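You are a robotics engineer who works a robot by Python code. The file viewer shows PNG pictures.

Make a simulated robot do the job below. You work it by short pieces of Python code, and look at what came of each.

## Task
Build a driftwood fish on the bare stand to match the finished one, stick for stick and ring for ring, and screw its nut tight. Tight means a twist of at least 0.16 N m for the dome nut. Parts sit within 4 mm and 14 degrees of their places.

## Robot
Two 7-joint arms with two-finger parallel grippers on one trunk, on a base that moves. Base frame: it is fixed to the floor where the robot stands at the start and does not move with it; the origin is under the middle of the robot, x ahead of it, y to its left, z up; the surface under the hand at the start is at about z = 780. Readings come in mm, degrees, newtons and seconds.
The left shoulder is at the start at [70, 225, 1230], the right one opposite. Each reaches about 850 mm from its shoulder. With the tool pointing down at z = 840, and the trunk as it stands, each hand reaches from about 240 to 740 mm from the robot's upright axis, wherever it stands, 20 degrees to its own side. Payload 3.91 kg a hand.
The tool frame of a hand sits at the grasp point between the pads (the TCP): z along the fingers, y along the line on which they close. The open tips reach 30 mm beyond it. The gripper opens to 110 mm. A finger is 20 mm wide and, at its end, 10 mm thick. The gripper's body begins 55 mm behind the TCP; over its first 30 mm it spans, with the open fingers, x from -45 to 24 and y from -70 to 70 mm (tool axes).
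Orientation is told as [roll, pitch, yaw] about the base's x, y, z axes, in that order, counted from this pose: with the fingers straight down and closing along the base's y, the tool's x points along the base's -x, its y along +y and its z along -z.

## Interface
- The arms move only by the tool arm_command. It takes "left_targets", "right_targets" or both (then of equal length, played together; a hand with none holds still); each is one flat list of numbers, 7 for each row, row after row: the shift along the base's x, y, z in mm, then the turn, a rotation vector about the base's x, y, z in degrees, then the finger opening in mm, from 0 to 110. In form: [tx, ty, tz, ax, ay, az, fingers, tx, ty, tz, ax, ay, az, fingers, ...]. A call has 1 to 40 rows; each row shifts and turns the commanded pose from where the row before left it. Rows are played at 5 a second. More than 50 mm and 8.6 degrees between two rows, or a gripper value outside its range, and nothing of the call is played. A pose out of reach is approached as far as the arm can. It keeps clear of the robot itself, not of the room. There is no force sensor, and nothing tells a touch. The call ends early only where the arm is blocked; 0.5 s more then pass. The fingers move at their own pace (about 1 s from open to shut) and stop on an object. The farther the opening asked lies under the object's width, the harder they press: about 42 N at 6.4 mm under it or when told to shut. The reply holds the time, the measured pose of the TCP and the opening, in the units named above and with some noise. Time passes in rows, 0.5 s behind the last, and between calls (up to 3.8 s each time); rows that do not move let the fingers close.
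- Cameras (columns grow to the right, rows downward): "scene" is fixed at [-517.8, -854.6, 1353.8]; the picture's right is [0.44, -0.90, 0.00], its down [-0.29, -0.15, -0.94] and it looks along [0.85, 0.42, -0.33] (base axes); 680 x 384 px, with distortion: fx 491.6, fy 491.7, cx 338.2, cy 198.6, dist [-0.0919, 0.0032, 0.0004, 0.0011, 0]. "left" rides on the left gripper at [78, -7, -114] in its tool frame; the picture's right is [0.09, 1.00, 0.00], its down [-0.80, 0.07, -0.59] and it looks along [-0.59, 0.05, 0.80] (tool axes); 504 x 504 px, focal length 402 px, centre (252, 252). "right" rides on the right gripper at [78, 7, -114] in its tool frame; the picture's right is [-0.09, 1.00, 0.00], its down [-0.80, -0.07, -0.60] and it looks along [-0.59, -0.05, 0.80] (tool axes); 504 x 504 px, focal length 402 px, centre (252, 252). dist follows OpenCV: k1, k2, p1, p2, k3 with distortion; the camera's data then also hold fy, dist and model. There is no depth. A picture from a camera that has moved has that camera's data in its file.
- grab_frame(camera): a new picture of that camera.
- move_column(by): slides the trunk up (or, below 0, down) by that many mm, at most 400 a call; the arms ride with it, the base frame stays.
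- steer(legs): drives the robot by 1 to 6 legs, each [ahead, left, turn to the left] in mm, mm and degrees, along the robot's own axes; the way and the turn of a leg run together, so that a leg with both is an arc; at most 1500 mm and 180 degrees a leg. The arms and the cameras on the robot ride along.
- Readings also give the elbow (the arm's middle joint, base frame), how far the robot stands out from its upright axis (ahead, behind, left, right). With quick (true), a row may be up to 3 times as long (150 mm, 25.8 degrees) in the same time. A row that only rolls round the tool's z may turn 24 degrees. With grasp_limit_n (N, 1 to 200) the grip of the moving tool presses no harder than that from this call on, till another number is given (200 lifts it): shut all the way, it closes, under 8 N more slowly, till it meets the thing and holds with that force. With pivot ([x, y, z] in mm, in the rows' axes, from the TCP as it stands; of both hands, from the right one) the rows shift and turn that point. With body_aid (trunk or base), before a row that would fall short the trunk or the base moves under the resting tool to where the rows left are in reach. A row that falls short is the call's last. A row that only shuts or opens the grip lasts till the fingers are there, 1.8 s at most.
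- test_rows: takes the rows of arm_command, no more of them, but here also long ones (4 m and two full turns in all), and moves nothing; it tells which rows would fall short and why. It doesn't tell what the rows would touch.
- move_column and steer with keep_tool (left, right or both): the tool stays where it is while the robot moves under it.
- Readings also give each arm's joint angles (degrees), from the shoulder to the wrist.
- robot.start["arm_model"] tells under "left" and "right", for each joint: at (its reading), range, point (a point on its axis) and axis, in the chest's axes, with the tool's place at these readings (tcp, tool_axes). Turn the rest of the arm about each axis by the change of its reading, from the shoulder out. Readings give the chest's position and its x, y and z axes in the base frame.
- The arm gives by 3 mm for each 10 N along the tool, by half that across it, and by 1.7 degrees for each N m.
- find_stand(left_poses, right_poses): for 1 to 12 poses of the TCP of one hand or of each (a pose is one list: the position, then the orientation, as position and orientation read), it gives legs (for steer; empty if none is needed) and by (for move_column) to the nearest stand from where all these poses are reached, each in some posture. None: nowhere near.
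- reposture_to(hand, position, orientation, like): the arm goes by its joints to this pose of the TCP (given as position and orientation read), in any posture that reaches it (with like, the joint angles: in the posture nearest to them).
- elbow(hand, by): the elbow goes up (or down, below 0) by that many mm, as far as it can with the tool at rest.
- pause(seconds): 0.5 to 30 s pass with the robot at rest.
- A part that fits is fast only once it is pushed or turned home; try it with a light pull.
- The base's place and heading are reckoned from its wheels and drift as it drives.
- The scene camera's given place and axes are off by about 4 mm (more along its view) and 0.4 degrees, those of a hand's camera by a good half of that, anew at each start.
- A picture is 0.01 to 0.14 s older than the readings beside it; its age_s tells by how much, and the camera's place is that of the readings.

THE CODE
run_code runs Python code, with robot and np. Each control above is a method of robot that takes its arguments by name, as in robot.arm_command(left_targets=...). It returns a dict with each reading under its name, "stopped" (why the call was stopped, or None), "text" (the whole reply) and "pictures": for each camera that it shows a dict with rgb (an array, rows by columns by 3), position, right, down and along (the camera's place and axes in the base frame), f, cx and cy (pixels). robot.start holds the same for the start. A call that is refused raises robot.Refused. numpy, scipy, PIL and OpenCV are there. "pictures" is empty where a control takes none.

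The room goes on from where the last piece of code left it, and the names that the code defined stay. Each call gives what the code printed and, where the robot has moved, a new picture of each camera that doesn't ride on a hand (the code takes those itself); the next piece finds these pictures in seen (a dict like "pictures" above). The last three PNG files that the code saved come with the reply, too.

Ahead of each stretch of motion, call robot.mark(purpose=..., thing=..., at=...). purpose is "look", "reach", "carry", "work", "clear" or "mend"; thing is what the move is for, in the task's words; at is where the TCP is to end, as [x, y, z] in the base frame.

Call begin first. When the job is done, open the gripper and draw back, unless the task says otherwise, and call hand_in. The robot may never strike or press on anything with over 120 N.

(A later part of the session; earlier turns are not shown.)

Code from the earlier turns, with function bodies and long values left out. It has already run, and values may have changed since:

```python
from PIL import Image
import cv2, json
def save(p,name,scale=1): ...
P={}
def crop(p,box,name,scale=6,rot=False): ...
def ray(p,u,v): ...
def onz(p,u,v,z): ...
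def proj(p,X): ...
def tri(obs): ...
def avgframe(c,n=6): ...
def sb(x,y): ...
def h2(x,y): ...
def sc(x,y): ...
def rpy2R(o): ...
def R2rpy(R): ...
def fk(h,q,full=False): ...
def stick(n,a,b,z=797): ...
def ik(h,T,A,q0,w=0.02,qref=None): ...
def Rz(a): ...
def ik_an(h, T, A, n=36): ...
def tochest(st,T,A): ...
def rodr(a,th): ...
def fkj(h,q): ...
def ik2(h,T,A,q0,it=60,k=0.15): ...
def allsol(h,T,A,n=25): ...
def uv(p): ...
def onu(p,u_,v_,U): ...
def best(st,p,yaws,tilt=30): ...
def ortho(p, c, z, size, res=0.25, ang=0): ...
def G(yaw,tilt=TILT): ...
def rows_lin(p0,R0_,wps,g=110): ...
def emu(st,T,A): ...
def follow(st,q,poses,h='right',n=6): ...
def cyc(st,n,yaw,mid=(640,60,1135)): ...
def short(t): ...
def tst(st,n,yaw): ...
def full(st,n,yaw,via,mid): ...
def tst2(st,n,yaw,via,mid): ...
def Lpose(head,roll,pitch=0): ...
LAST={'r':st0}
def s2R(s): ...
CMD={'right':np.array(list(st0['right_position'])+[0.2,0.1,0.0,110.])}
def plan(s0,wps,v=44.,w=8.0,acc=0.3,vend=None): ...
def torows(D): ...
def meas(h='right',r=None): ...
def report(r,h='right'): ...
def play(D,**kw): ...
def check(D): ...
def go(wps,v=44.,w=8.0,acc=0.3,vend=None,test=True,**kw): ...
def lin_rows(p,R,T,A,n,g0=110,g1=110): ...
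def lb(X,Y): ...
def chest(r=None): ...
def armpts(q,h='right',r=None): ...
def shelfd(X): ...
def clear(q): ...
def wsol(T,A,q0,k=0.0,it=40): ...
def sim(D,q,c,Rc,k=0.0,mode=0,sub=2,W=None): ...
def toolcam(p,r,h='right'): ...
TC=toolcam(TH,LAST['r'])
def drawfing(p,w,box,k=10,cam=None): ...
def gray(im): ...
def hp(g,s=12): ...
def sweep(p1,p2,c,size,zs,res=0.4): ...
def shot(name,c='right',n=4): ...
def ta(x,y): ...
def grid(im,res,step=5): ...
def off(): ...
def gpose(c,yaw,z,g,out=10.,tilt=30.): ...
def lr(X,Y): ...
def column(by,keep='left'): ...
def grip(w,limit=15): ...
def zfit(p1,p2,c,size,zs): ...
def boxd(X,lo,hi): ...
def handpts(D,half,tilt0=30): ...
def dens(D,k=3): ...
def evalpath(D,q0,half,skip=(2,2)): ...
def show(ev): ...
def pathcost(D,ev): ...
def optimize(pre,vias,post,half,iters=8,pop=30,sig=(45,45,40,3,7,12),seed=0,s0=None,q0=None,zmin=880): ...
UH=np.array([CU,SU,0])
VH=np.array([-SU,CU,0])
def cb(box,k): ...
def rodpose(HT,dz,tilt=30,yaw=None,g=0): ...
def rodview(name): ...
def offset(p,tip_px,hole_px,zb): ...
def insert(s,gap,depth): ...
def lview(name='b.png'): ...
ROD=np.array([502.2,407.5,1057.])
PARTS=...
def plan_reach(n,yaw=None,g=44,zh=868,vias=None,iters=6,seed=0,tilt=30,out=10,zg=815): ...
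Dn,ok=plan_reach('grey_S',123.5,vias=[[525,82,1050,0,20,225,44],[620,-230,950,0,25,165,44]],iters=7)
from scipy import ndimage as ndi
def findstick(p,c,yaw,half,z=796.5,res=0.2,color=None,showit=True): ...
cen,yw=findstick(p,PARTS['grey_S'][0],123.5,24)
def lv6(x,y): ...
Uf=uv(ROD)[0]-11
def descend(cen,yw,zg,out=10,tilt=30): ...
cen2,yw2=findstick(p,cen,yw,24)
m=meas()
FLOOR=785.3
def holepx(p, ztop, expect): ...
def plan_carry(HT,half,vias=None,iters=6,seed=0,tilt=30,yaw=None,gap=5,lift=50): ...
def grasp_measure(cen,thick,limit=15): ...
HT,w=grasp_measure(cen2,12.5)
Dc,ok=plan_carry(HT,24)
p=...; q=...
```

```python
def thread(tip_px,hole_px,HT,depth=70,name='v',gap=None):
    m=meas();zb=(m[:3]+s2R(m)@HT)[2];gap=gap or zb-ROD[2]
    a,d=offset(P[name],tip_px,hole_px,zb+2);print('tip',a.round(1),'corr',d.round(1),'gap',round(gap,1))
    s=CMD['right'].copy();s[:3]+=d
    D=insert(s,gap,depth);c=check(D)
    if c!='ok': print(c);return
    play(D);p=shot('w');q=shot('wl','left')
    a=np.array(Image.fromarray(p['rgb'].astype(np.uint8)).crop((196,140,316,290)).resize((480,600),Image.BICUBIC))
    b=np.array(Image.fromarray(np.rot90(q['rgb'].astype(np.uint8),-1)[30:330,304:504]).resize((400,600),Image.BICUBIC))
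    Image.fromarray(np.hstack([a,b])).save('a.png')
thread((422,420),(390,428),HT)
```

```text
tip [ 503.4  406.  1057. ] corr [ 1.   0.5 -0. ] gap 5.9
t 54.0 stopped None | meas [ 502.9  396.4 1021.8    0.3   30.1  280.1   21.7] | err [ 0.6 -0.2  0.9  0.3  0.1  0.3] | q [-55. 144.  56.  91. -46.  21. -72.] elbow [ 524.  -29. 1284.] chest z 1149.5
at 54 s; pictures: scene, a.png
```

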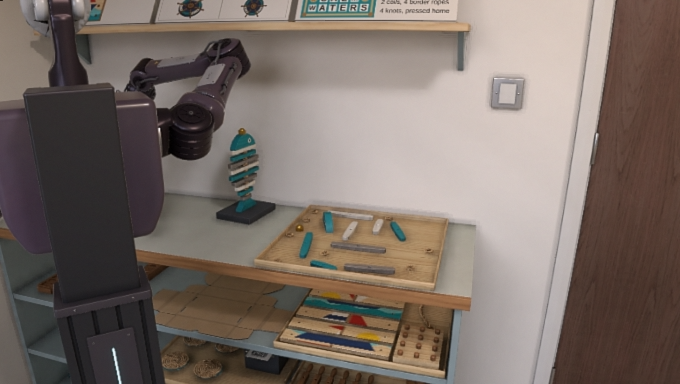

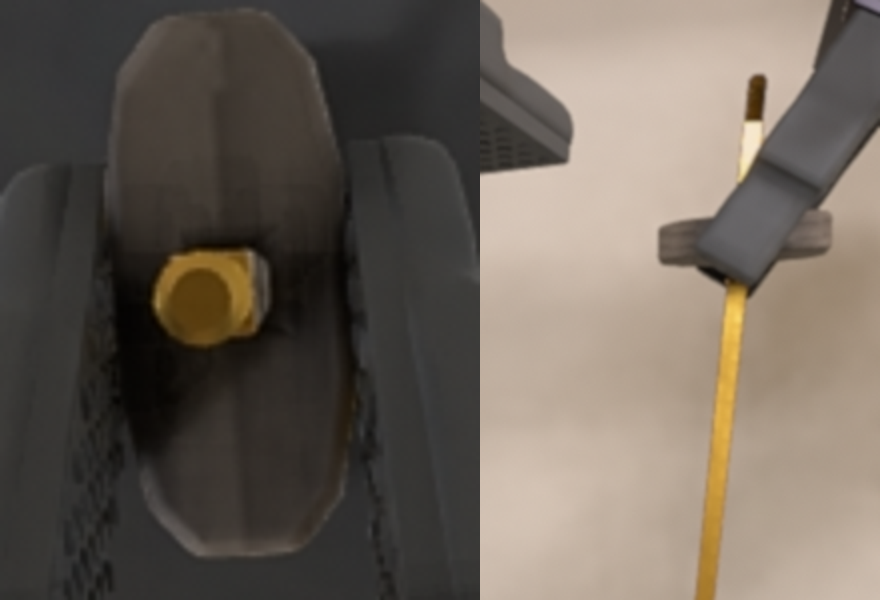

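```python
def release(thing,g=42):
    robot.mark(purpose='clear',thing=thing,at=[float(x) for x in CMD['right'][:3]])
    grip(g,15);return lview()
q=release('short grey stick')
def tcp_of(p):
    Rcam=np.column_stack([p['right'],p['down'],p['along']]);Rt=np.column_stack([TC['right'],TC['down'],TC['along']]);R=Rcam@np.linalg.inv(Rt)
    return p['position']-R@TC['position']
print(tcp_of(P['v']).round(1),tcp_of(P['w']).round(1))
p=shot('x');print(tcp_of(p).round(1),p['sd'])
crop(p,(176,120,336,300),'a.png',4)
```

```text
t 54.8 stopped None | meas [ 503.7  397.1 1022.9    0.3   30.   280.    42. ] | err [1.4 0.5 2.  0.3 0.  0.2] | q [-55. 144.  56.  91. -46.  21. -72.] elbow [ 525.  -30. 1289.] chest z 1149.5
[ 504.8  394.  1098.8] [ 504.5  396.2 1023. ]
[ 504.2  397.3 1022.2] [0. 0. 0.]
at 55 s; pictures: scene, b.png, a.png
```

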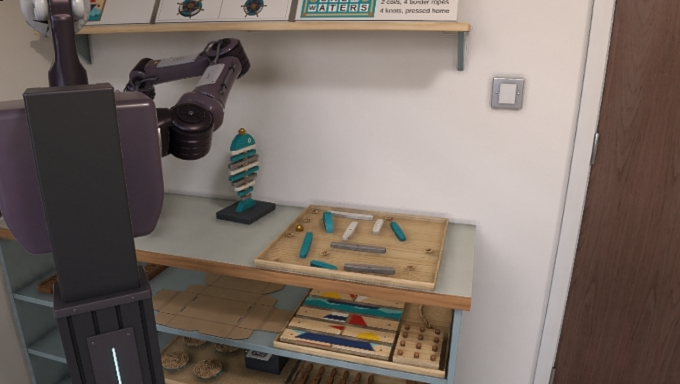

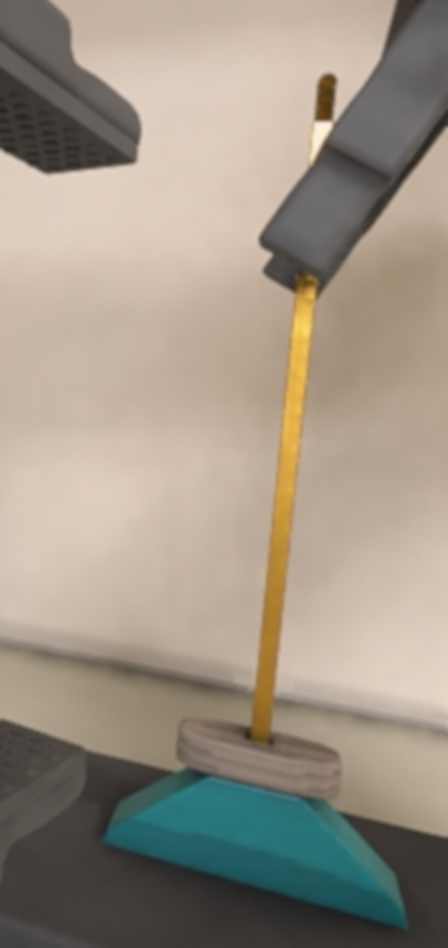

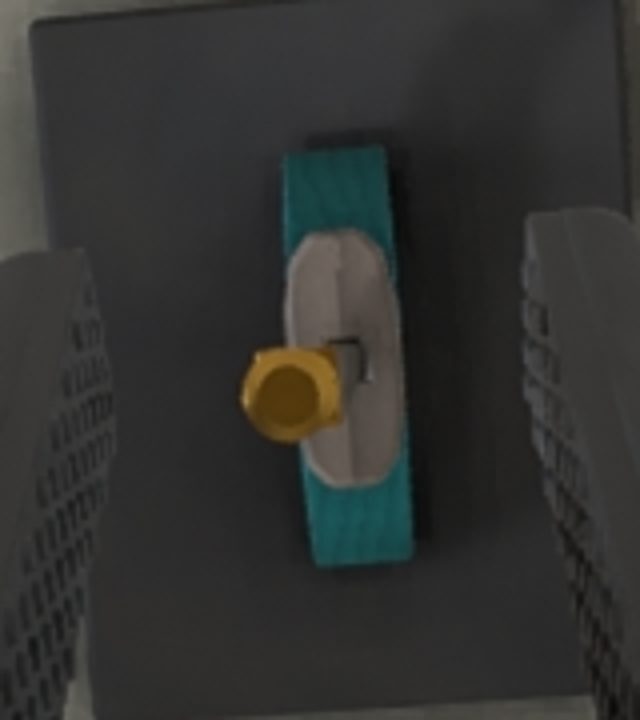

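```python
print('rod',onz(P['x'],176+287/4-.5,120+398/4-.5,1058).round(1))
def findring(p,c,yaw=180,z=789.5,rad=16,showit=True):
    res=0.2;im,bk=ortho(p,c,z,(70,70),res,yaw+180);g=np.log(gray(im)+10)
    e=np.abs(cv2.GaussianBlur(g,(0,0),0.4/res)-cv2.GaussianBlur(g,(0,0),1.2/res));e=np.minimum(e,0.12)
    yy,xx=np.mgrid[-80:81,-80:81];r=np.hypot(xx,yy)*res
    k=((r>6)&(r<11.5))/((r>6)&(r<11.5)).sum()-0.6*((r>13.5)&(r<16))/((r>13.5)&(r<16)).sum()-0.3*(r<3)/(r<3).sum()
    sc_=cv2.filter2D(e,-1,k.astype(np.float32));H=len(sc_);Y,X=np.mgrid[:H,:H];sc_[np.hypot(X-H/2,Y-H/2)*res>rad]=-9
    j,i=np.unravel_index(sc_.argmax(),sc_.shape);cen=bk(i,j)
    if showit:
        v=cv2.resize(im,(560,560),interpolation=cv2.INTER_CUBIC)
        for rr in (4.5,12.7): cv2.circle(v,(int((i+.5)*1.6),int((j+.5)*1.6)),int(rr/res*1.6),(0,255,255),1)
        Image.fromarray(np.hstack([v,cv2.resize(p['rgb'][0:330,90:420].astype(np.uint8),(560,560),interpolation=cv2.INTER_CUBIC)])).save('a.png')
    print('ring',cen.round(1),round(float(sc_.max()),3));return cen
for n in ('ring6','ring7'): PARTS[n]=(tuple(findring(P['h'],PARTS[n][0],showit=False)),None,13)
Dn,ok=plan_reach('ring7',200,g=42,out=8,vias=[[535,75,1070,0,17,240,42],[640,-250,945,0,22,210,42]])
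if ok:
    robot.mark(purpose='reach',thing='rope ring',at=[float(x) for x in Dn[-1,:2]]+[816.])
    play(Dn);p=shot('h');cen=findring(p,PARTS['ring7'][0],200)
```

```text
rod [ 503.1  405.5 1058. ]
ring [ 674.5 -544.5] 0.051
ring [ 555.5 -530.1] 0.061
ring7 200 37.4 [[551.0, 66.0, 1104.0, 6.0, 9.0, 263.0, 42.0], [676.0, -246.0, 898.0, -3.0, 12.0, 202.0, 42.0]] {'n': 28, 'ik': 0.0, 'model': 48.0, 'left': 78.0, 'wall': 122.0, 'shelf': 52.0, 'rod': 38.0, 'mar': 0.0, 'mar5': 0.0, 'dq': 16.0, 'low': 826.0, 'qend': [52.0, 147.0, -135.0, 87.0, 15.0, 37.0, -85.0]} grasp q [  59.  142. -142.   82.   17.   34.  -86.] 0.0 ok
t 60.9 stopped None | meas [ 550.4 -533.3  869.2    0.1   30.1  200.2   42. ] | err [ 2.4 -0.5  1.2  0.1  0.1  0.2] | q [  51.  147. -136.   87.   16.   37.  -84.] elbow [ 301. -373. 1289.] chest z 1150.1
ring [ 557.  -530.3] 0.062
at 61 s; pictures: scene, a.png
```

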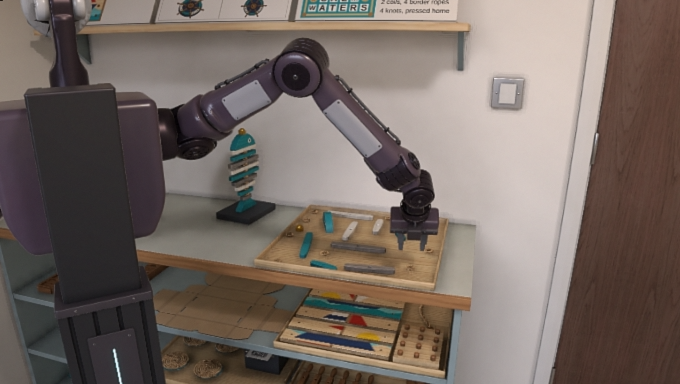

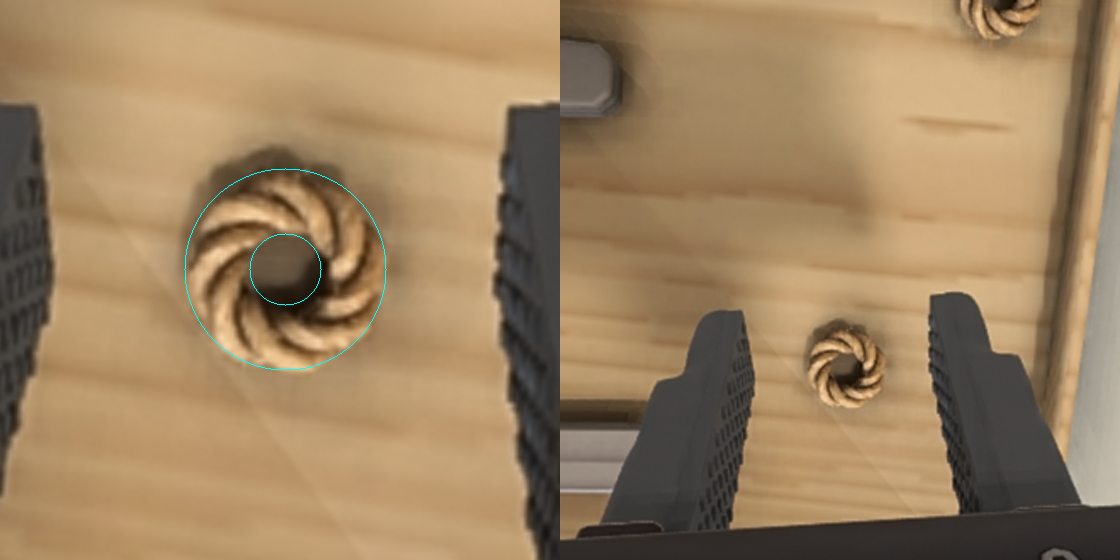

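```python
OFF=np.array([1.6,0.6,1.5,0.1,0.1,0.2,0])
def descend(cen,yw,zg,out=10,tilt=30):
    tg=gpose(cen,yw,zg,CMD['right'][6],out,tilt)-OFF
    w=tg.copy();w[2]+=0.45*(CMD['right'][2]-tg[2])
    return go([w,tg],v=20,acc=0.5,vend=0.25)
def intool(p,cen):
    T=tcp_of(p);m=meas();v=Rz(-m[5])@np.r_[cen[:2]-T[:2],0];print('outboard %.1f lateral %.1f z %.1f/%.1f'%(-v[0],v[1],T[2],m[2]));return -v[0],v[1]
r=descend(cen,200,816.8,out=8);p=shot('g');cen2=findring(p,cen,200,rad=8);intool(p,cen2)
```

```text
t 62.6 stopped None | meas [ 549.9 -534.2  816.7    0.2   30.1  200.2   42. ] | err [ 2.1 -0.6  1.4  0.3  0.2  0.4] | q [  59.  143. -142.   83.   16.   34.  -86.] elbow [ 306. -388. 1256.] chest z 1150.1
ring [ 556.5 -531.2] 0.068
outboard 6.5 lateral -0.5 z 816.5/816.7
at 63 s; pictures: scene, a.png
```

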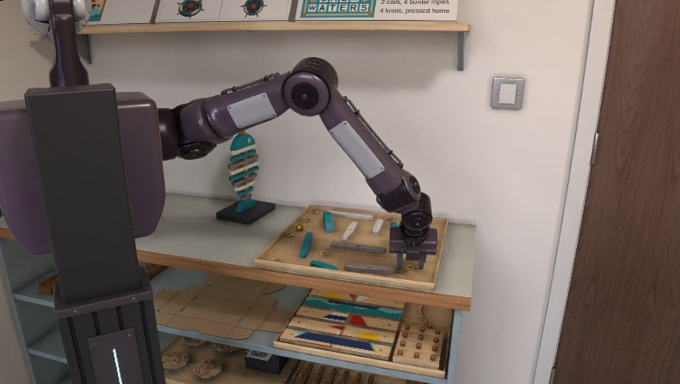

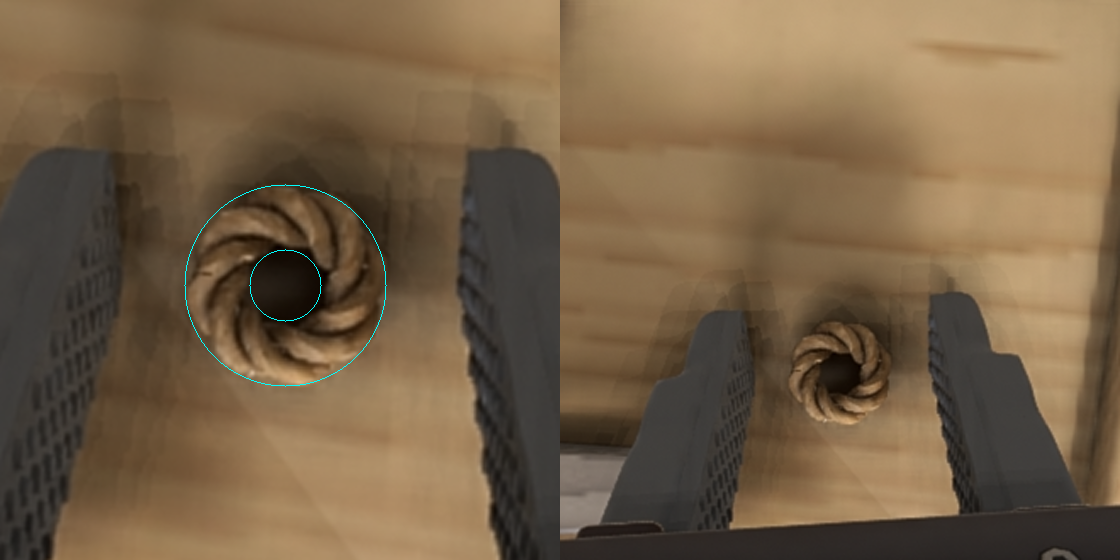

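```python
ROD=np.array([502.8,406.3,1058.])
def grasp_ring(cen,limit=14):
    grip(0,limit);p=shot('c');m=meas();T=tcp_of(p)
    h=np.r_[findring(p,cen,m[5],rad=6),FLOOR];zt=(T[2]+m[2])/2
    HT=s2R(CMD['right']+OFF).T@(h-np.r_[T[:2],zt]);print('width',m[6],'HT',HT.round(1));return HT,m[6]
HT,w=grasp_ring(cen2)
if 18<w<28:
    robot.mark(purpose='carry',thing='rope ring onto the rod',at=[504.,398.,1030.])
    go([CMD['right']+[0,0,40,0,0,0,0]],v=25,acc=0.5);p=shot('c2')
    a=[np.array(Image.fromarray(P[n]['rgb'].astype(np.uint8)).crop((196,160,316,280)).resize((540,540),Image.BICUBIC)) for n in ('c','c2')];Image.fromarray(np.hstack(a)).save('a.png')
```

```text
t 64.5 stopped None | meas [ 550.4 -534.6  816.9    0.    29.9  200.    24.3] | err [ 2.6 -1.   1.6  0.1  0.   0.2] | q [  59.  142. -142.   83.   16.   34.  -86.] elbow [ 311. -386. 1259.] chest z 1150.2
ring [ 556.7 -531.3] 0.056
width 24.3 HT [-10.7  -0.1  30.9]
t 66.4 stopped None | meas [ 548.  -533.4  856.     0.1   29.9  200.    24.2] | err [0.2 0.2 0.7 0.2 0.  0.2] | q [  53.  146. -138.   86.   17.   36.  -84.] elbow [ 304. -381. 1284.] chest z 1150.1
at 66 s; pictures: scene, a.png
```

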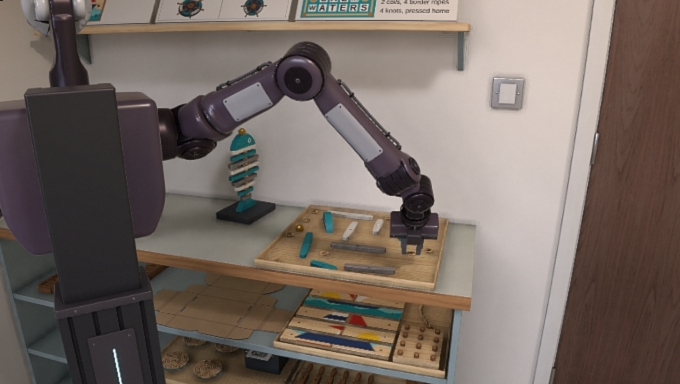

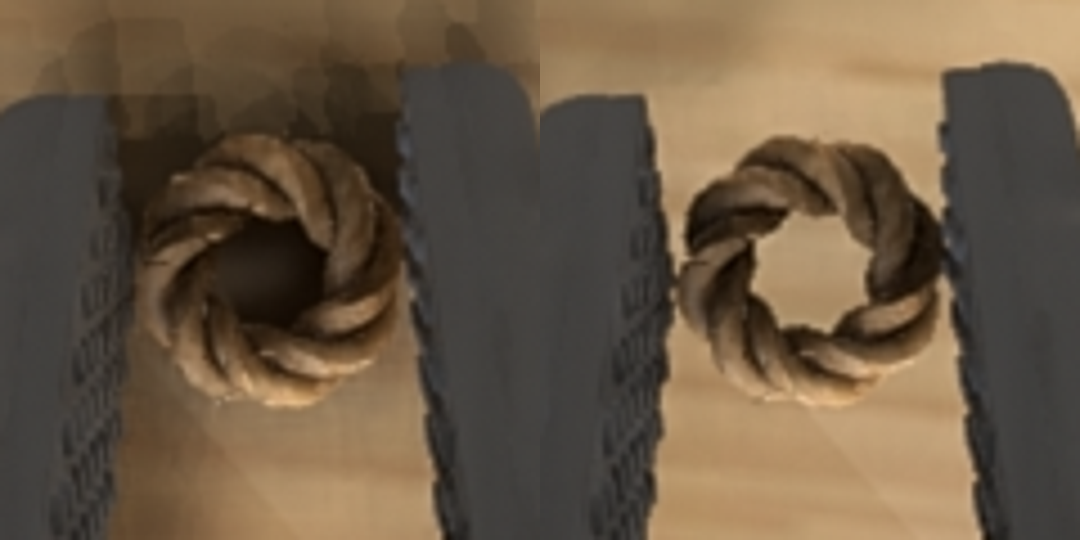

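```python
def plan_carry(HT,half,vias=None,iters=6,seed=0,tilt=30,yaw=None,gap=4.5,lift=50):
    s=CMD['right'].copy();pre=[s+[0,0,lift,0,0,0,0]] if lift else []
    end=rodpose(HT,gap,tilt,yaw)-OFF
    post=[end+np.r_[-50*VH-12*UH+[0,0,15],0,0,-1,0],end+[0,0,11,0,0,0,0],end];y=s[5]
    vias=vias or [[0.5*(690+s[0]),0.5*(s[1]-110),950,0,15,(y+215)/2,0],[521,100,1072,0,20,(231+y)/4+120,0]]
    b=optimize(pre,vias,post,half,iters=iters,seed=seed,zmin=885)
    s0=CMD['right'];D=plan(s0,pre+list(b[1])+post,vend=0.12)
    Dt=np.vstack([D,plan(D[-1],[D[-1]-[0,0,65,0,0,0,0]],v=25)[1:]])
    c_=check(Dt);ev=evalpath(D,LAST['r']['right_joint angles'],half);print(round(b[0],1),b[1].round().tolist(),show(ev),c_);print('last rows',(D[-4:,:3]-D[-1,:3]).round(1).tolist())
    return D,(c_=='ok' and ev['model']>30 and ev['shelf']>18 and ev['rod']>4 and ev['left']>20 and ev['wall']>2)
def carry(HT,half,thing,**kw):
    for seed in range(3):
        Dc,ok=plan_carry(HT,half,seed=seed,**kw)
        if ok: break
    if ok:
        robot.mark(purpose='carry',thing=thing+' onto the rod',at=[float(x) for x in Dc[-1,:3]-[0,0,60]])
        play(Dc);p,q=rodview('v');print('picture pose err',(tcp_of(p)-CMD['right'][:3]).round(1))
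    return ok
carry(HT,13,'rope ring',lift=0)
```

```text
33.5 [[589.0, -304.0, 885.0, 2.0, -6.0, 197.0, 0.0], [499.0, 114.0, 1048.0, -0.0, 11.0, 248.0, 0.0]] {'n': 29, 'ik': 0.0, 'model': 75.0, 'left': 101.0, 'wall': 182.0, 'shelf': 31.0, 'rod': 27.0, 'mar': 0.0, 'mar5': 26.0, 'dq': 12.0, 'low': 813.0, 'qend': [-54.0, 147.0, 64.0, 82.0, -57.0, 27.0, -76.0]} ok
last rows [[-1.1, -16.7, 14.0], [-0.2, -2.4, 12.3], [0.0, 0.0, 4.6], [0.0, 0.0, 0.0]]
t 72.6 stopped None | meas [ 504.1  400.2 1095.5   -0.1   29.8  279.5   24.2] | err [ 1.7  0.6  2.4  0.  -0.1 -0.1] | q [-51. 146.  62.  85. -55.  28. -74.] elbow [ 510.  -25. 1307.] chest z 1149.8
picture pose err [3.4 1.5 2.1]
at 73 s; pictures: scene, a.png
```

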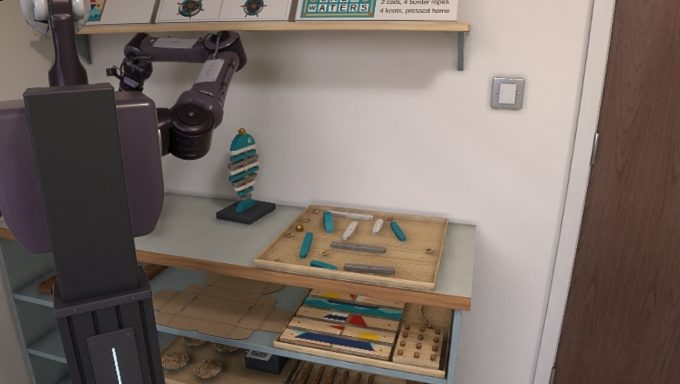

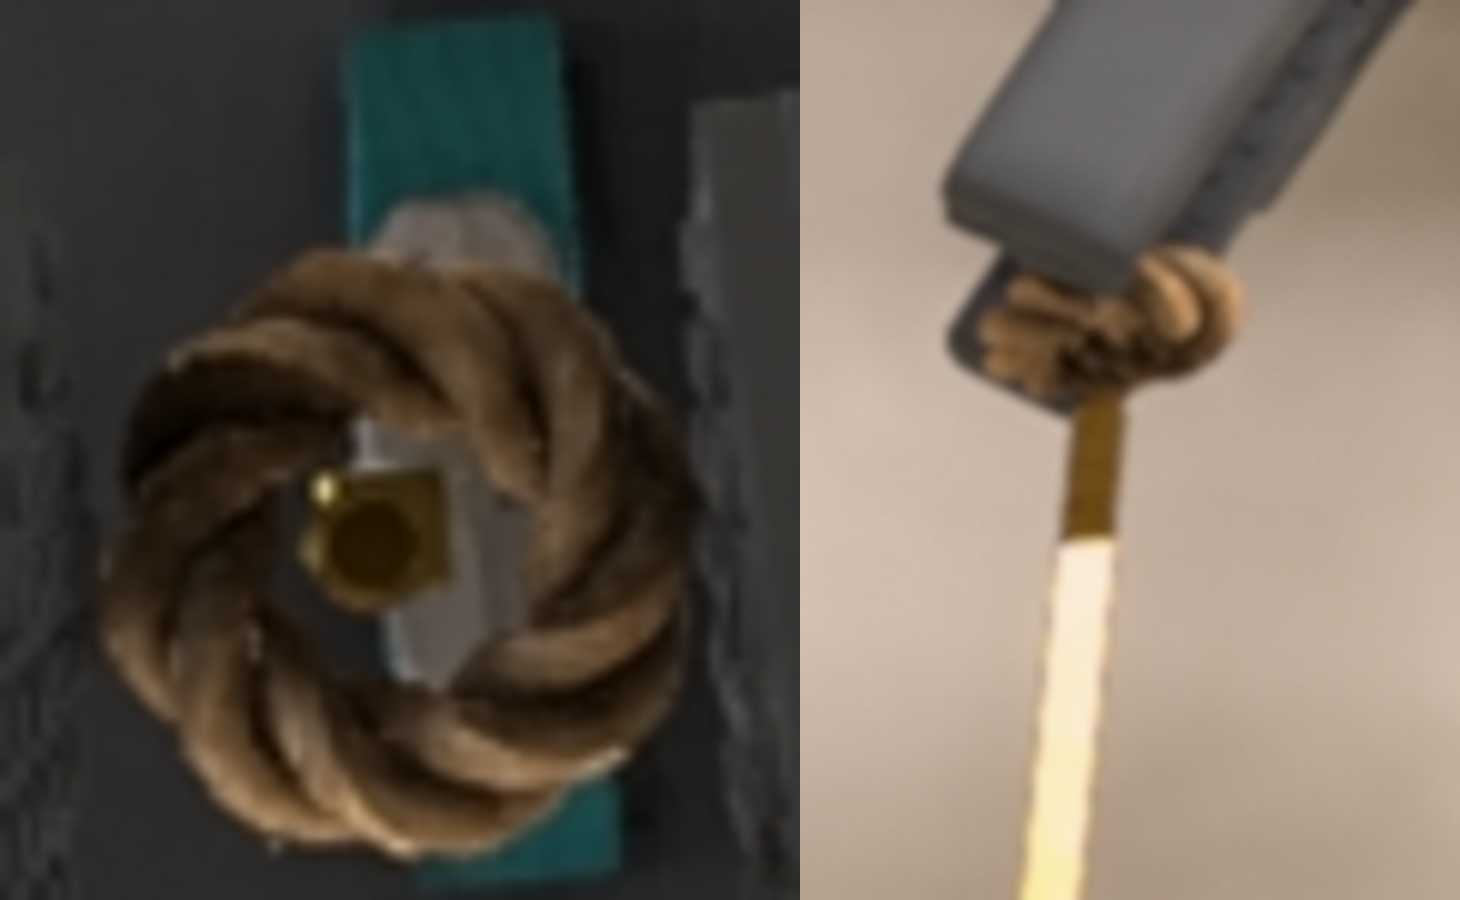

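```python
thread((373,541),(400,550),HT,depth=65)
```

```text
tip [ 502.9  407.3 1057. ] corr [-1.5 -0.  -0. ] gap 5.4
t 75.7 stopped None | meas [ 501.5  401.5 1023.5    0.1   30.   280.2   23.2] | err [0.6 1.9 0.8 0.2 0.1 0.6] | q [-58. 144.  60.  90. -49.  20. -74.] elbow [ 528.  -25. 1280.] chest z 1150.2
at 76 s; pictures: scene, a.png
```

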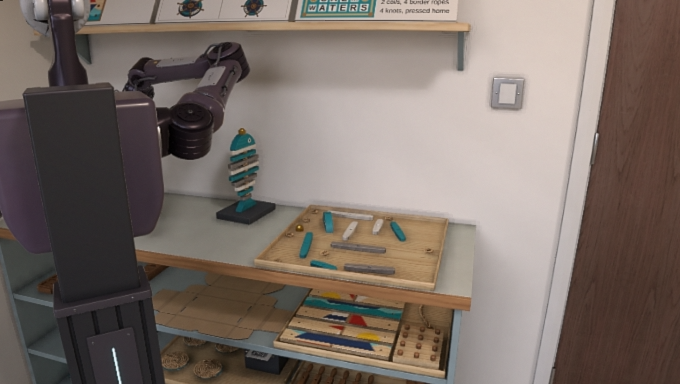

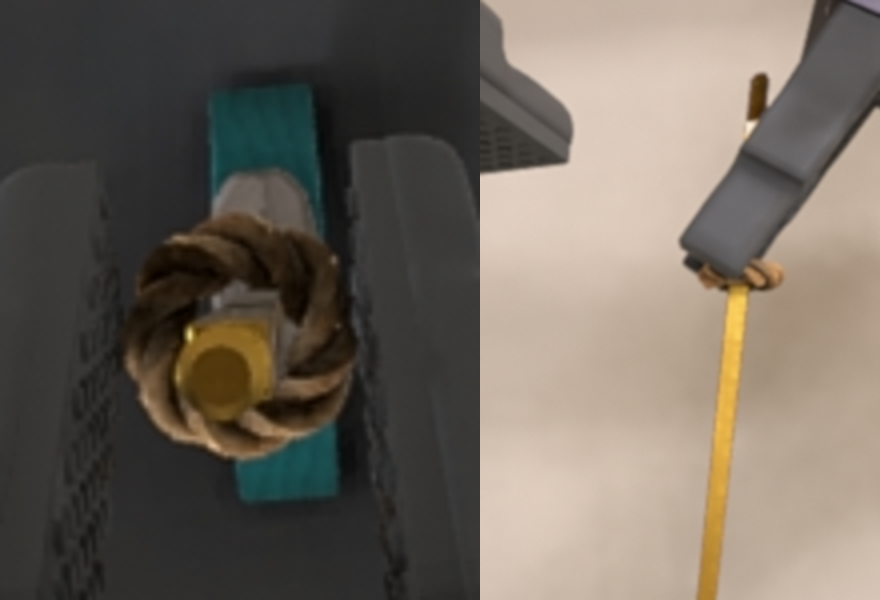

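```python
q=release('rope ring')
_pc=pathcost
def pathcost(D,ev):
    H=handpts(D,20);far=(np.linalg.norm(D[:,:2]-D[0,:2],axis=1)>40)&(np.linalg.norm(D[:,:2]-D[-1,:2],axis=1)>40)
    low=H[far][...,2].min() if far.any() else 999
    return _pc(D,ev)+max(0,850-low)*0.3+max(0,8-D[:,4].min())*0.15
for yaw in (267,):
    Dn,ok=plan_reach('teal_S',yaw,g=42,vias=[[535,75,1070,0,15,260,42],[600,-220,930,0,15,260,42]],iters=8)
```

```text
t 76.5 stopped None | meas [ 502.9  399.6 1023.9    0.2   30.   279.6   42.1] | err [2.  0.  1.2 0.3 0.1 0. ] | q [-57. 144.  60.  90. -49.  20. -73.] elbow [ 528.  -28. 1277.] chest z 1150.2
teal_S 267 41.4 [[550.0, 42.0, 1078.0, -6.0, 9.0, 280.0, 42.0], [656.0, -136.0, 883.0, -1.0, 15.0, 278.0, 42.0]] {'n': 25, 'ik': 0.0, 'model': 49.0, 'left': 78.0, 'wall': 127.0, 'shelf': 32.0, 'rod': 34.0, 'mar': 0.0, 'mar5': 0.0, 'dq': 16.0, 'low': 826.0, 'qend': [31.0, 147.0, -125.0, 115.0, 9.0, 48.0, -144.0]} grasp q [  25.  130. -133.  109.   31.   40. -135.] 0.0 ok
at 77 s; pictures: scene, b.png
```

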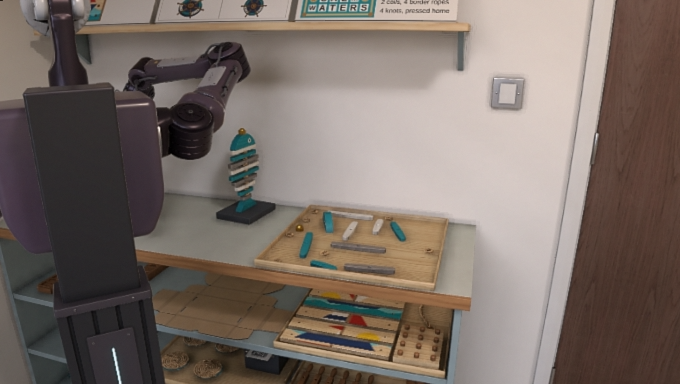

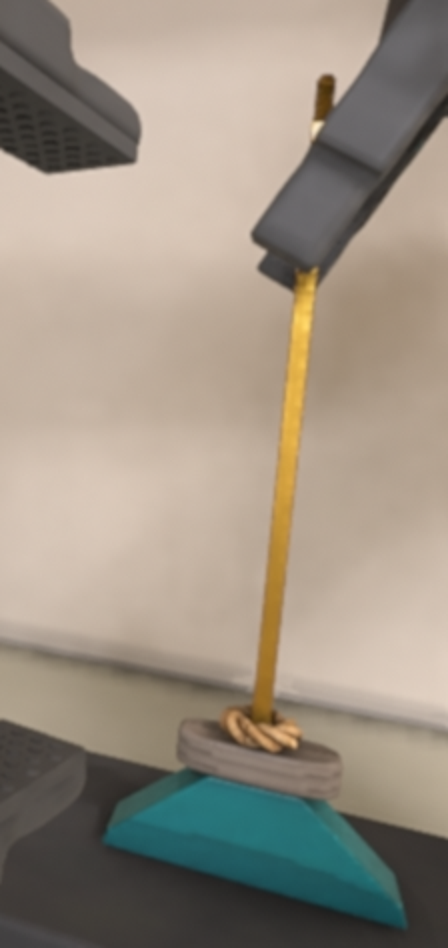

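```python
_chest=chest
def trial(n,yaw,dz,zh=868):
    global chest
    chest=lambda r=None:(_chest()[0]+[0,0,dz],_chest()[1])
    try:
        c,y,h=PARTS[n];s=CMD['right'].copy();q0=sim(np.array([s,s,s]),LAST['r']['right_joint angles'],*chest())[0][-1]
        pre=[s+np.r_[-28*VH+[0,0,6],0,0,0,0]];hov=gpose(c,yaw,zh,42)
        b=optimize(pre,[[525,75,1040,0,15,(250+yaw)/2,42],[0.5*(650+c[0]),0.5*(c[1]-130),915,0,18,yaw,42]],[hov],0,iters=5,pop=24,q0=q0,zmin=885)
        D=b[2];Q,E=sim(np.vstack([D,plan(D[-1],[D[-1]-[0,0,53,0,0,0,0]],v=14)[1:]]),q0,*chest(),0.1,1)
        print(n,yaw,dz,round(b[0],1),b[1][:,:3].round().tolist(),Q[-1].round(),E.max().round(1))
    finally: chest=_chest
for n,y in [('teal_S',267),('white_S',191.5),('teal_L',202)]:
    for dz in (0,45,80): trial(n,y,dz)
```

```text
teal_S 267 0 41.5 [[522.0, 98.0, 1096.0], [632.0, -150.0, 889.0]] [  25.  130. -133.  109.   31.   40. -135.] 0.0
teal_S 267 45 34.7 [[500.0, 40.0, 1094.0], [572.0, -226.0, 955.0]] [  42.  130. -138.  106.   17.   39. -143.] 0.0
teal_S 267 80 33.8 [[510.0, 31.0, 1110.0], [530.0, -244.0, 941.0]] [  53.  129. -143.  101.   10.   37. -147.] 0.0
white_S 191.5 0 32.4 [[548.0, 113.0, 1095.0], [697.0, -177.0, 984.0]] [  49.  122. -108.   86.   -8.   13.  -65.] 0.0
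white_S 191.5 45 32.4 [[525.0, 163.0, 1114.0], [694.0, -181.0, 971.0]] [  36.  113. -110.   81.    8.   11.  -54.] 0.0
white_S 191.5 80 34.0 [[525.0, 154.0, 1119.0], [693.0, -180.0, 966.0]] [  25.  105. -109.   76.   17.    8.  -47.] 0.0
teal_L 202 0 38.1 [[509.0, 92.0, 1068.0], [636.0, -74.0, 897.0]] [  11.  132. -106.  133.   29.  -13.  -72.] 0.2
teal_L 202 45 30.4 [[537.0, 21.0, 1107.0], [591.0, -193.0, 924.0]] [  38.  128. -121.  128.   18.  -15.  -80.] 0.0
teal_L 202 80 30.7 [[550.0, 16.0, 1111.0], [584.0, -186.0, 950.0]] [  36.  118. -124.  123.   25.  -18.  -79.] 0.0
at 77 s; pictures: none, as the robot has not moved
```

```python
robot.mark(purpose='clear',thing='rope ring',at=[503.,400.,1069.])
column(45)
def reach(n,thing,yaw=None,g=42,out=10,vias=None,zh=868,iters=7,tilt=30):
    c,y,h=PARTS[n];yaw=yaw or y
    vias=vias or [[530,60,1090,0,15,(255+yaw)/2+8,g],[0.5*(665+c[0]),0.5*(c[1]-110),950,0,18,yaw+5,g]]
    for seed in range(3):
        Dn,ok=plan_reach(n,yaw,g=g,out=out,vias=vias,iters=iters,seed=seed,zh=zh,tilt=tilt)
        ev=evalpath(Dn,LAST['r']['right_joint angles'],0);ok=ok and ev['model']>30 and ev['shelf']>18 and ev['left']>20 and ev['wall']>0 and ev['rod']>10
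        if ok: break
    if not ok: print('no path');return None
    Dn[:,6]=g
    robot.mark(purpose='reach',thing=thing,at=[float(x) for x in Dn[-1,:2]]+[817.])
    play(Dn);return shot('h')
p=reach('teal_S','short teal stick',vias=[[500,40,1094,0,12,275,42],[572,-226,955,0,15,270,42]])
if p: cen,yw=findstick(p,PARTS['teal_S'][0],267,39)
```

```text
t 78.0 stopped None | meas [ 502.9  399.3 1069.1    0.2   30.   279.6   42.1] | err [ 2.  -0.3  1.4  0.3  0.1  0. ] | q [-58. 144.  61.  90. -49.  20. -73.] elbow [ 529.  -26. 1322.] chest z 1195.1
left [341.3, 428.3, 938.8] [-90.1, 0.3, 85.9]
teal_S 267 32.6 [[514.0, 21.0, 1096.0, 2.0, 4.0, 264.0, 42.0], [526.0, -235.0, 932.0, 2.0, 18.0, 295.0, 42.0]] {'n': 23, 'ik': 0.0, 'model': 88.0, 'left': 90.0, 'wall': 184.0, 'shelf': 39.0, 'rod': 35.0, 'mar': 0.0, 'mar5': 0.0, 'dq': 19.0, 'low': 826.0, 'qend': [47.0, 147.0, -126.0, 111.0, -10.0, 43.0, -154.0]} grasp q [  42.  130. -138.  106.   16.   39. -143.] 0.0 row 18, 19, 20, 21, 22, 23 (row 18: joint 2, 7 at its end ; short by 23.0 mm and 2.0 
teal_S 267 32.9 [[511.0, 76.0, 1125.0, 0.0, 2.0, 288.0, 42.0], [532.0, -237.0, 957.0, -6.0, 23.0, 293.0, 42.0]] {'n': 23, 'ik': 0.0, 'model': 97.0, 'left': 90.0, 'wall': 184.0, 'shelf': 37.0, 'rod': 35.0, 'mar': 0.0, 'mar5': 0.0, 'dq': 18.0, 'low': 826.0, 'qend': [48.0, 147.0, -126.0, 111.0, -10.0, 43.0, -154.0]} grasp q [  42.  130. -138.  106.   16.   39. -143.] 0.0 ok
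t 83.6 stopped None | meas [ 467.5 -336.3  870.7    0.    30.1  267.2   42.1] | err [4.  0.7 2.7 0.  0.1 0.2] | q [  46.  147. -126.  112.   -8.   44. -154.] elbow [ 310. -363. 1354.] chest z 1195.3
hole [ 463.4 -332.7] yaw 263.6 mid-line off -0.6 width 22.6 50
at 84 s; pictures: scene, a.png
```

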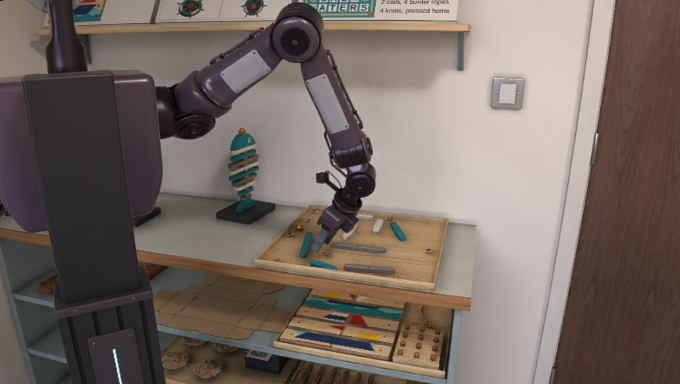

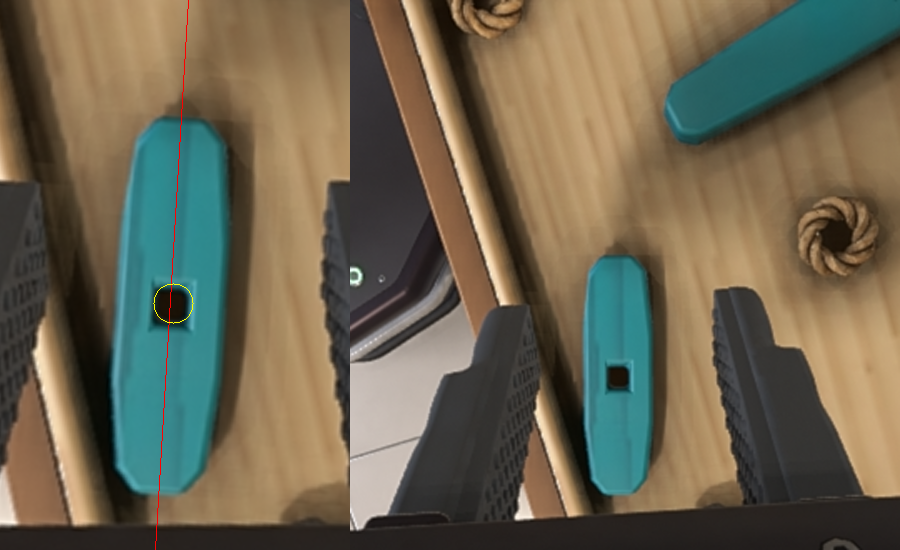

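```python
im,bk=ortho(p,cen,797.5,(80,90),0.1,yw+180);Image.fromarray(grid(im,0.1)).save('a.png')
```

```text
at 84 s; pictures: a.png
```

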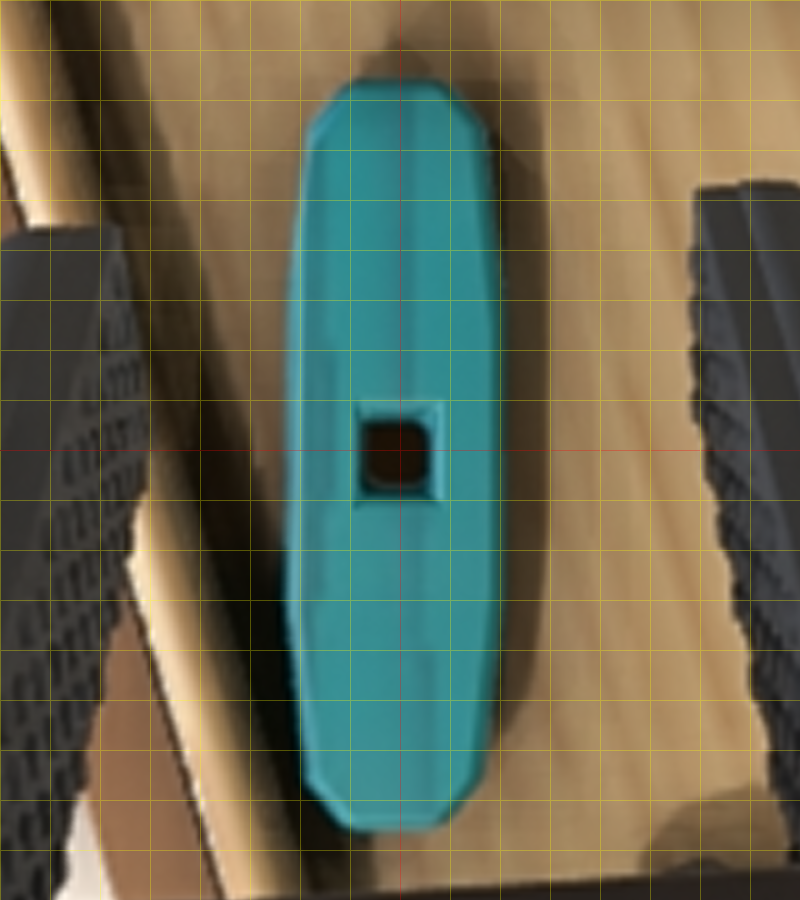

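```python
c2=bk(400+4,450)
tg=gpose(c2,yw,834,28,out=-9)-OFF
r=go([tg],v=16,acc=0.5,vend=0.3);p=shot('g0');m=meas()
def fingerview(p,cen,z=797.5,g=None):
    T=tcp_of(p);yaw=meas()[5];g=g or meas()[6]
    im,bk=ortho(p,cen,z,(80,90),0.12,yaw+180);v=Rz(-(yaw+180))@np.r_[T[:2]-cen[:2],0];H,W=im.shape[:2]
    for lat in (g/2,g/2+10.7,-g/2,-g/2-10.7):
        x=int(W/2-(v[1]+lat)/0.12);cv2.line(im,(x,int(H/2-v[0]/0.12)),(x,int(H/2-(v[0]+24)/0.12)),(255,255,0),1)
    Image.fromarray(im).save('a.png');print('tcp from centre: outboard %.1f left %.1f'%(v[0],v[1]))
fingerview(p,cen)
```

```text
t 85.5 stopped None | meas [ 464.1 -323.   833.5    0.    29.9  263.8   28.1] | err [0.8 1.4 1.  0.1 0.  0.4] | q [  47.  140. -133.  111.    2.   37. -147.] elbow [ 338. -368. 1339.] chest z 1195.4
tcp from centre: outboard 10.8 left -1.8
at 86 s; pictures: scene, a.png
```

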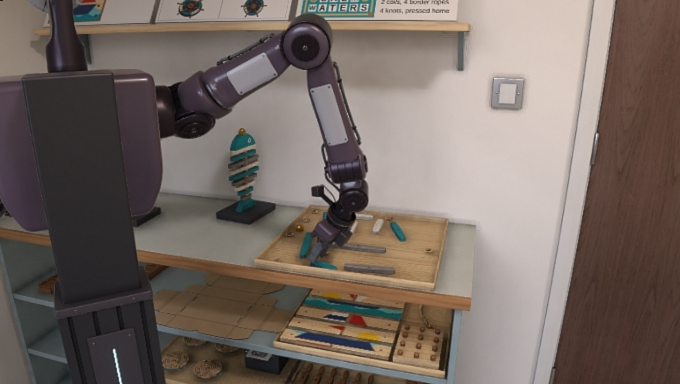

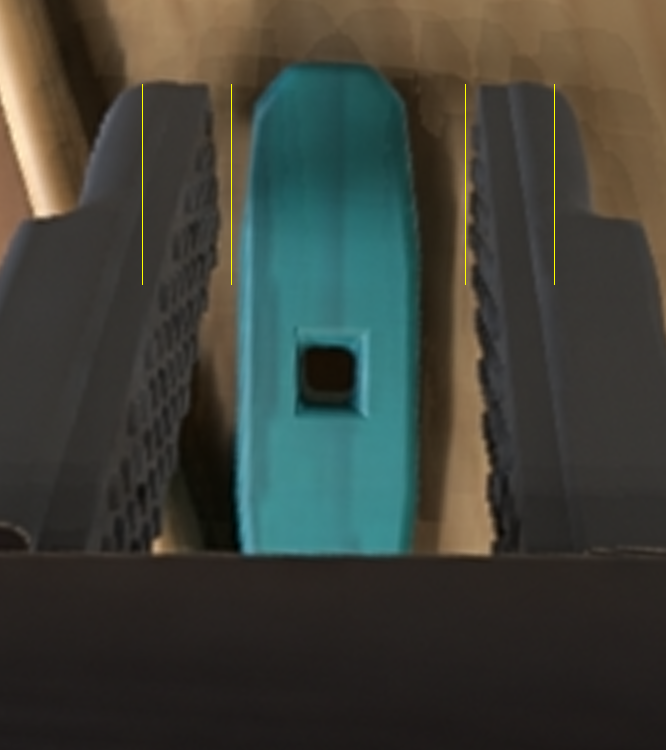

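```python
s=CMD['right'].copy();lf=Rz(s[5]+180)@[0,1,0]
s[:3]+=1.4*lf;s[2]-=15.5
r=go([s],v=10,acc=0.5,vend=0.3)
def grasp_stick(cen,half,limit=15):
    grip(0,limit);p=shot('c');m=meas();T=tcp_of(p);zt=(T[2]+m[2])/2
    R=s2R(CMD['right']+OFF);ax=R[:,0].copy();ax[2]=0;ax/=np.linalg.norm(ax)
    # the hole lies on the jaws' mid-plane; find it along the stick
    yaw=m[5];res=0.1;c0=T+ax*((np.r_[cen[:2],0]-T)@ax)
    im,bk=ortho(p,c0,FLOOR+10,(30,30),res,yaw+180);g=np.log(gray(im)+6)
    gb=cv2.blur(g,(55,55));prof=gb[:,150];side=(np.roll(prof,80)+np.roll(prof,-80))/2
    sc_=prof-side;sc_[:90]=9;sc_[210:]=9;j=sc_.argmin()
    h=np.r_[bk(149.5,j),FLOOR];HT=R.T@(h-np.r_[T[:2],zt]);print('width',m[6],'HT',HT.round(1),'contrast',sc_[j].round(2))
    return HT,m[6]
if r and abs(meas()[2]-818.5)<2.5:
    HT,w=grasp_stick(cen,39)
    crop(P['c'],(176,130,336,310),'b.png',3)
    if 19<w<24: carry(HT,60,'short teal stick',vias=[[540,-235,950,0,18,275,0],[511,76,1100,0,10,275,0]])
```

```text
t 86.7 stopped None | meas [ 462.3 -323.9  818.8    0.    29.9  263.8   28.1] | err [0.4 0.4 1.8 0.1 0.  0.4] | q [  44.  134. -136.  110.   11.   36. -143.] elbow [ 367. -361. 1326.] chest z 1195.3
t 88.0 stopped None | meas [ 462.6 -324.1  819.2    0.    30.1  263.7   21.2] | err [0.7 0.2 2.2 0.1 0.2 0.3] | q [  44.  134. -136.  109.   12.   36. -143.] elbow [ 366. -362. 1326.] chest z 1195.3
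width 21.2 HT [-25.7   0.   23.8] contrast -1.26
39.7 [[531.0, -101.0, 932.0, 2.0, 14.0, 290.0, 0.0], [511.0, 107.0, 1037.0, 1.0, 8.0, 266.0, 0.0]] {'n': 26, 'ik': 0.0, 'model': 55.0, 'left': 99.0, 'wall': 183.0, 'shelf': 22.0, 'rod': 14.0, 'mar': 0.0, 'mar5': 25.0, 'dq': 14.0, 'low': 775.0, 'qend': [-62.0, 147.0, 70.0, 81.0, -58.0, 20.0, -78.0]} ok
last rows [[-1.1, -15.3, 13.9], [-0.1, -1.7, 12.1], [0.0, 0.0, 4.3], [0.0, 0.0, 0.0]]
t 94.4 stopped None | meas [ 501.7  415.8 1096.6   -0.1   29.9  279.9   21.2] | err [ 2.3 -0.1  2.2  0.   0.   0.3] | q [-61. 146.  70.  83. -58.  20. -78.] elbow [ 530.   -8. 1314.] chest z 1194.1
picture pose err [1.9 0.3 1.1]
at 94 s; pictures: scene, b.png, a.png
```

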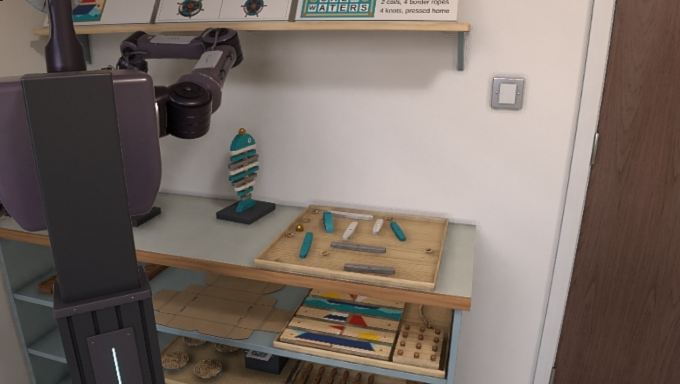

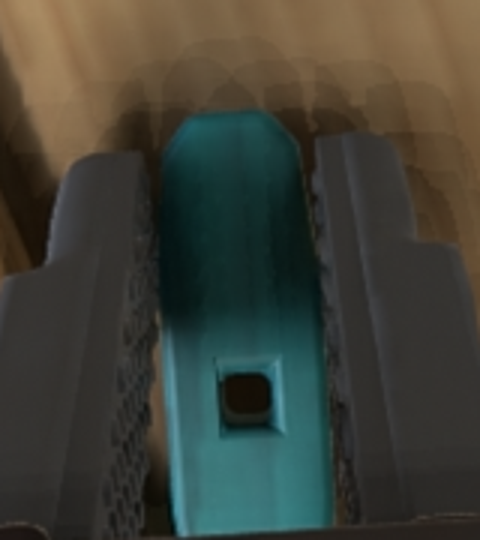

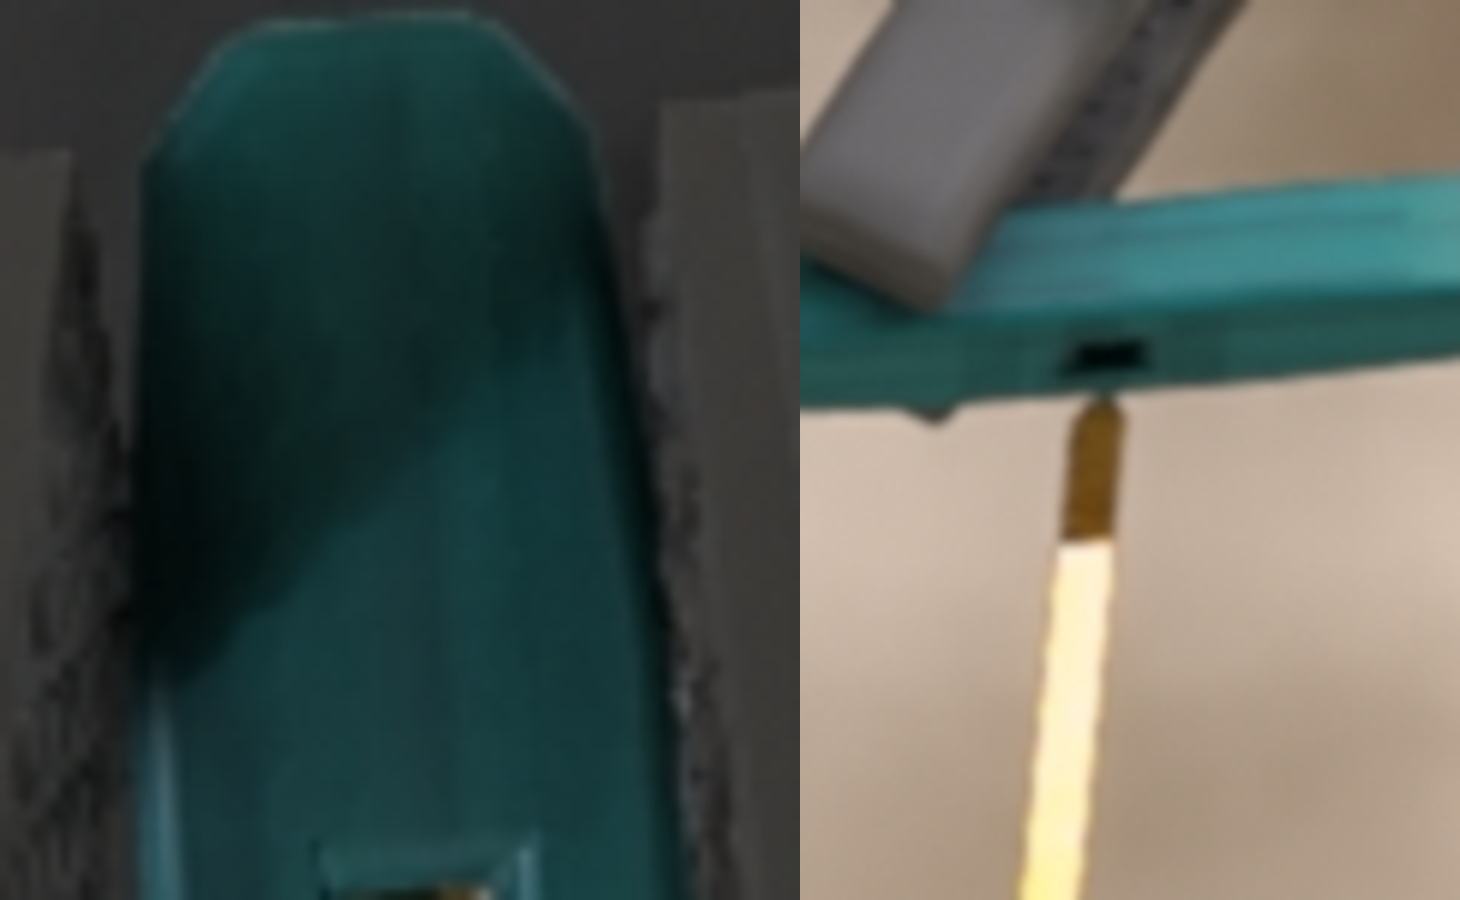

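```python
crop(P['v'],(216,225,296,295),'a.png',10)
```

```text
at 94 s; pictures: a.png
```

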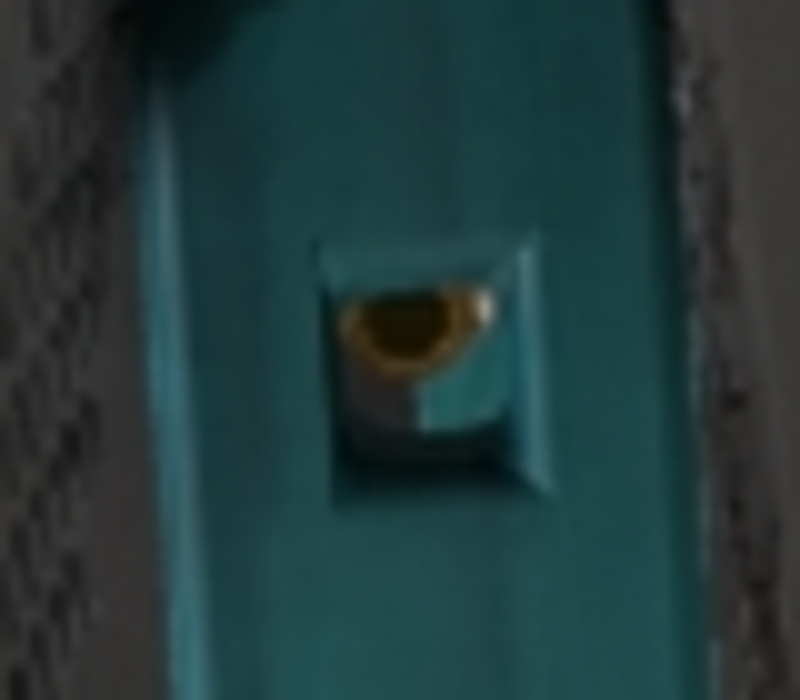

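```python
thread((406,920),(430,947),HT,depth=58)
```

```text
tip [ 501.5  406.  1057. ] corr [-1.3  0.  -0. ] gap 5.2
t 96.8 stopped None | meas [ 500.3  416.4 1031.1   -0.1   30.   280.    21.2] | err [ 2.2  0.5 -0.1  0.   0.1  0.4] | q [-63. 146.  62.  87. -47.  17. -75.] elbow [ 530.   -7. 1305.] chest z 1193.6
at 97 s; pictures: scene, a.png
```

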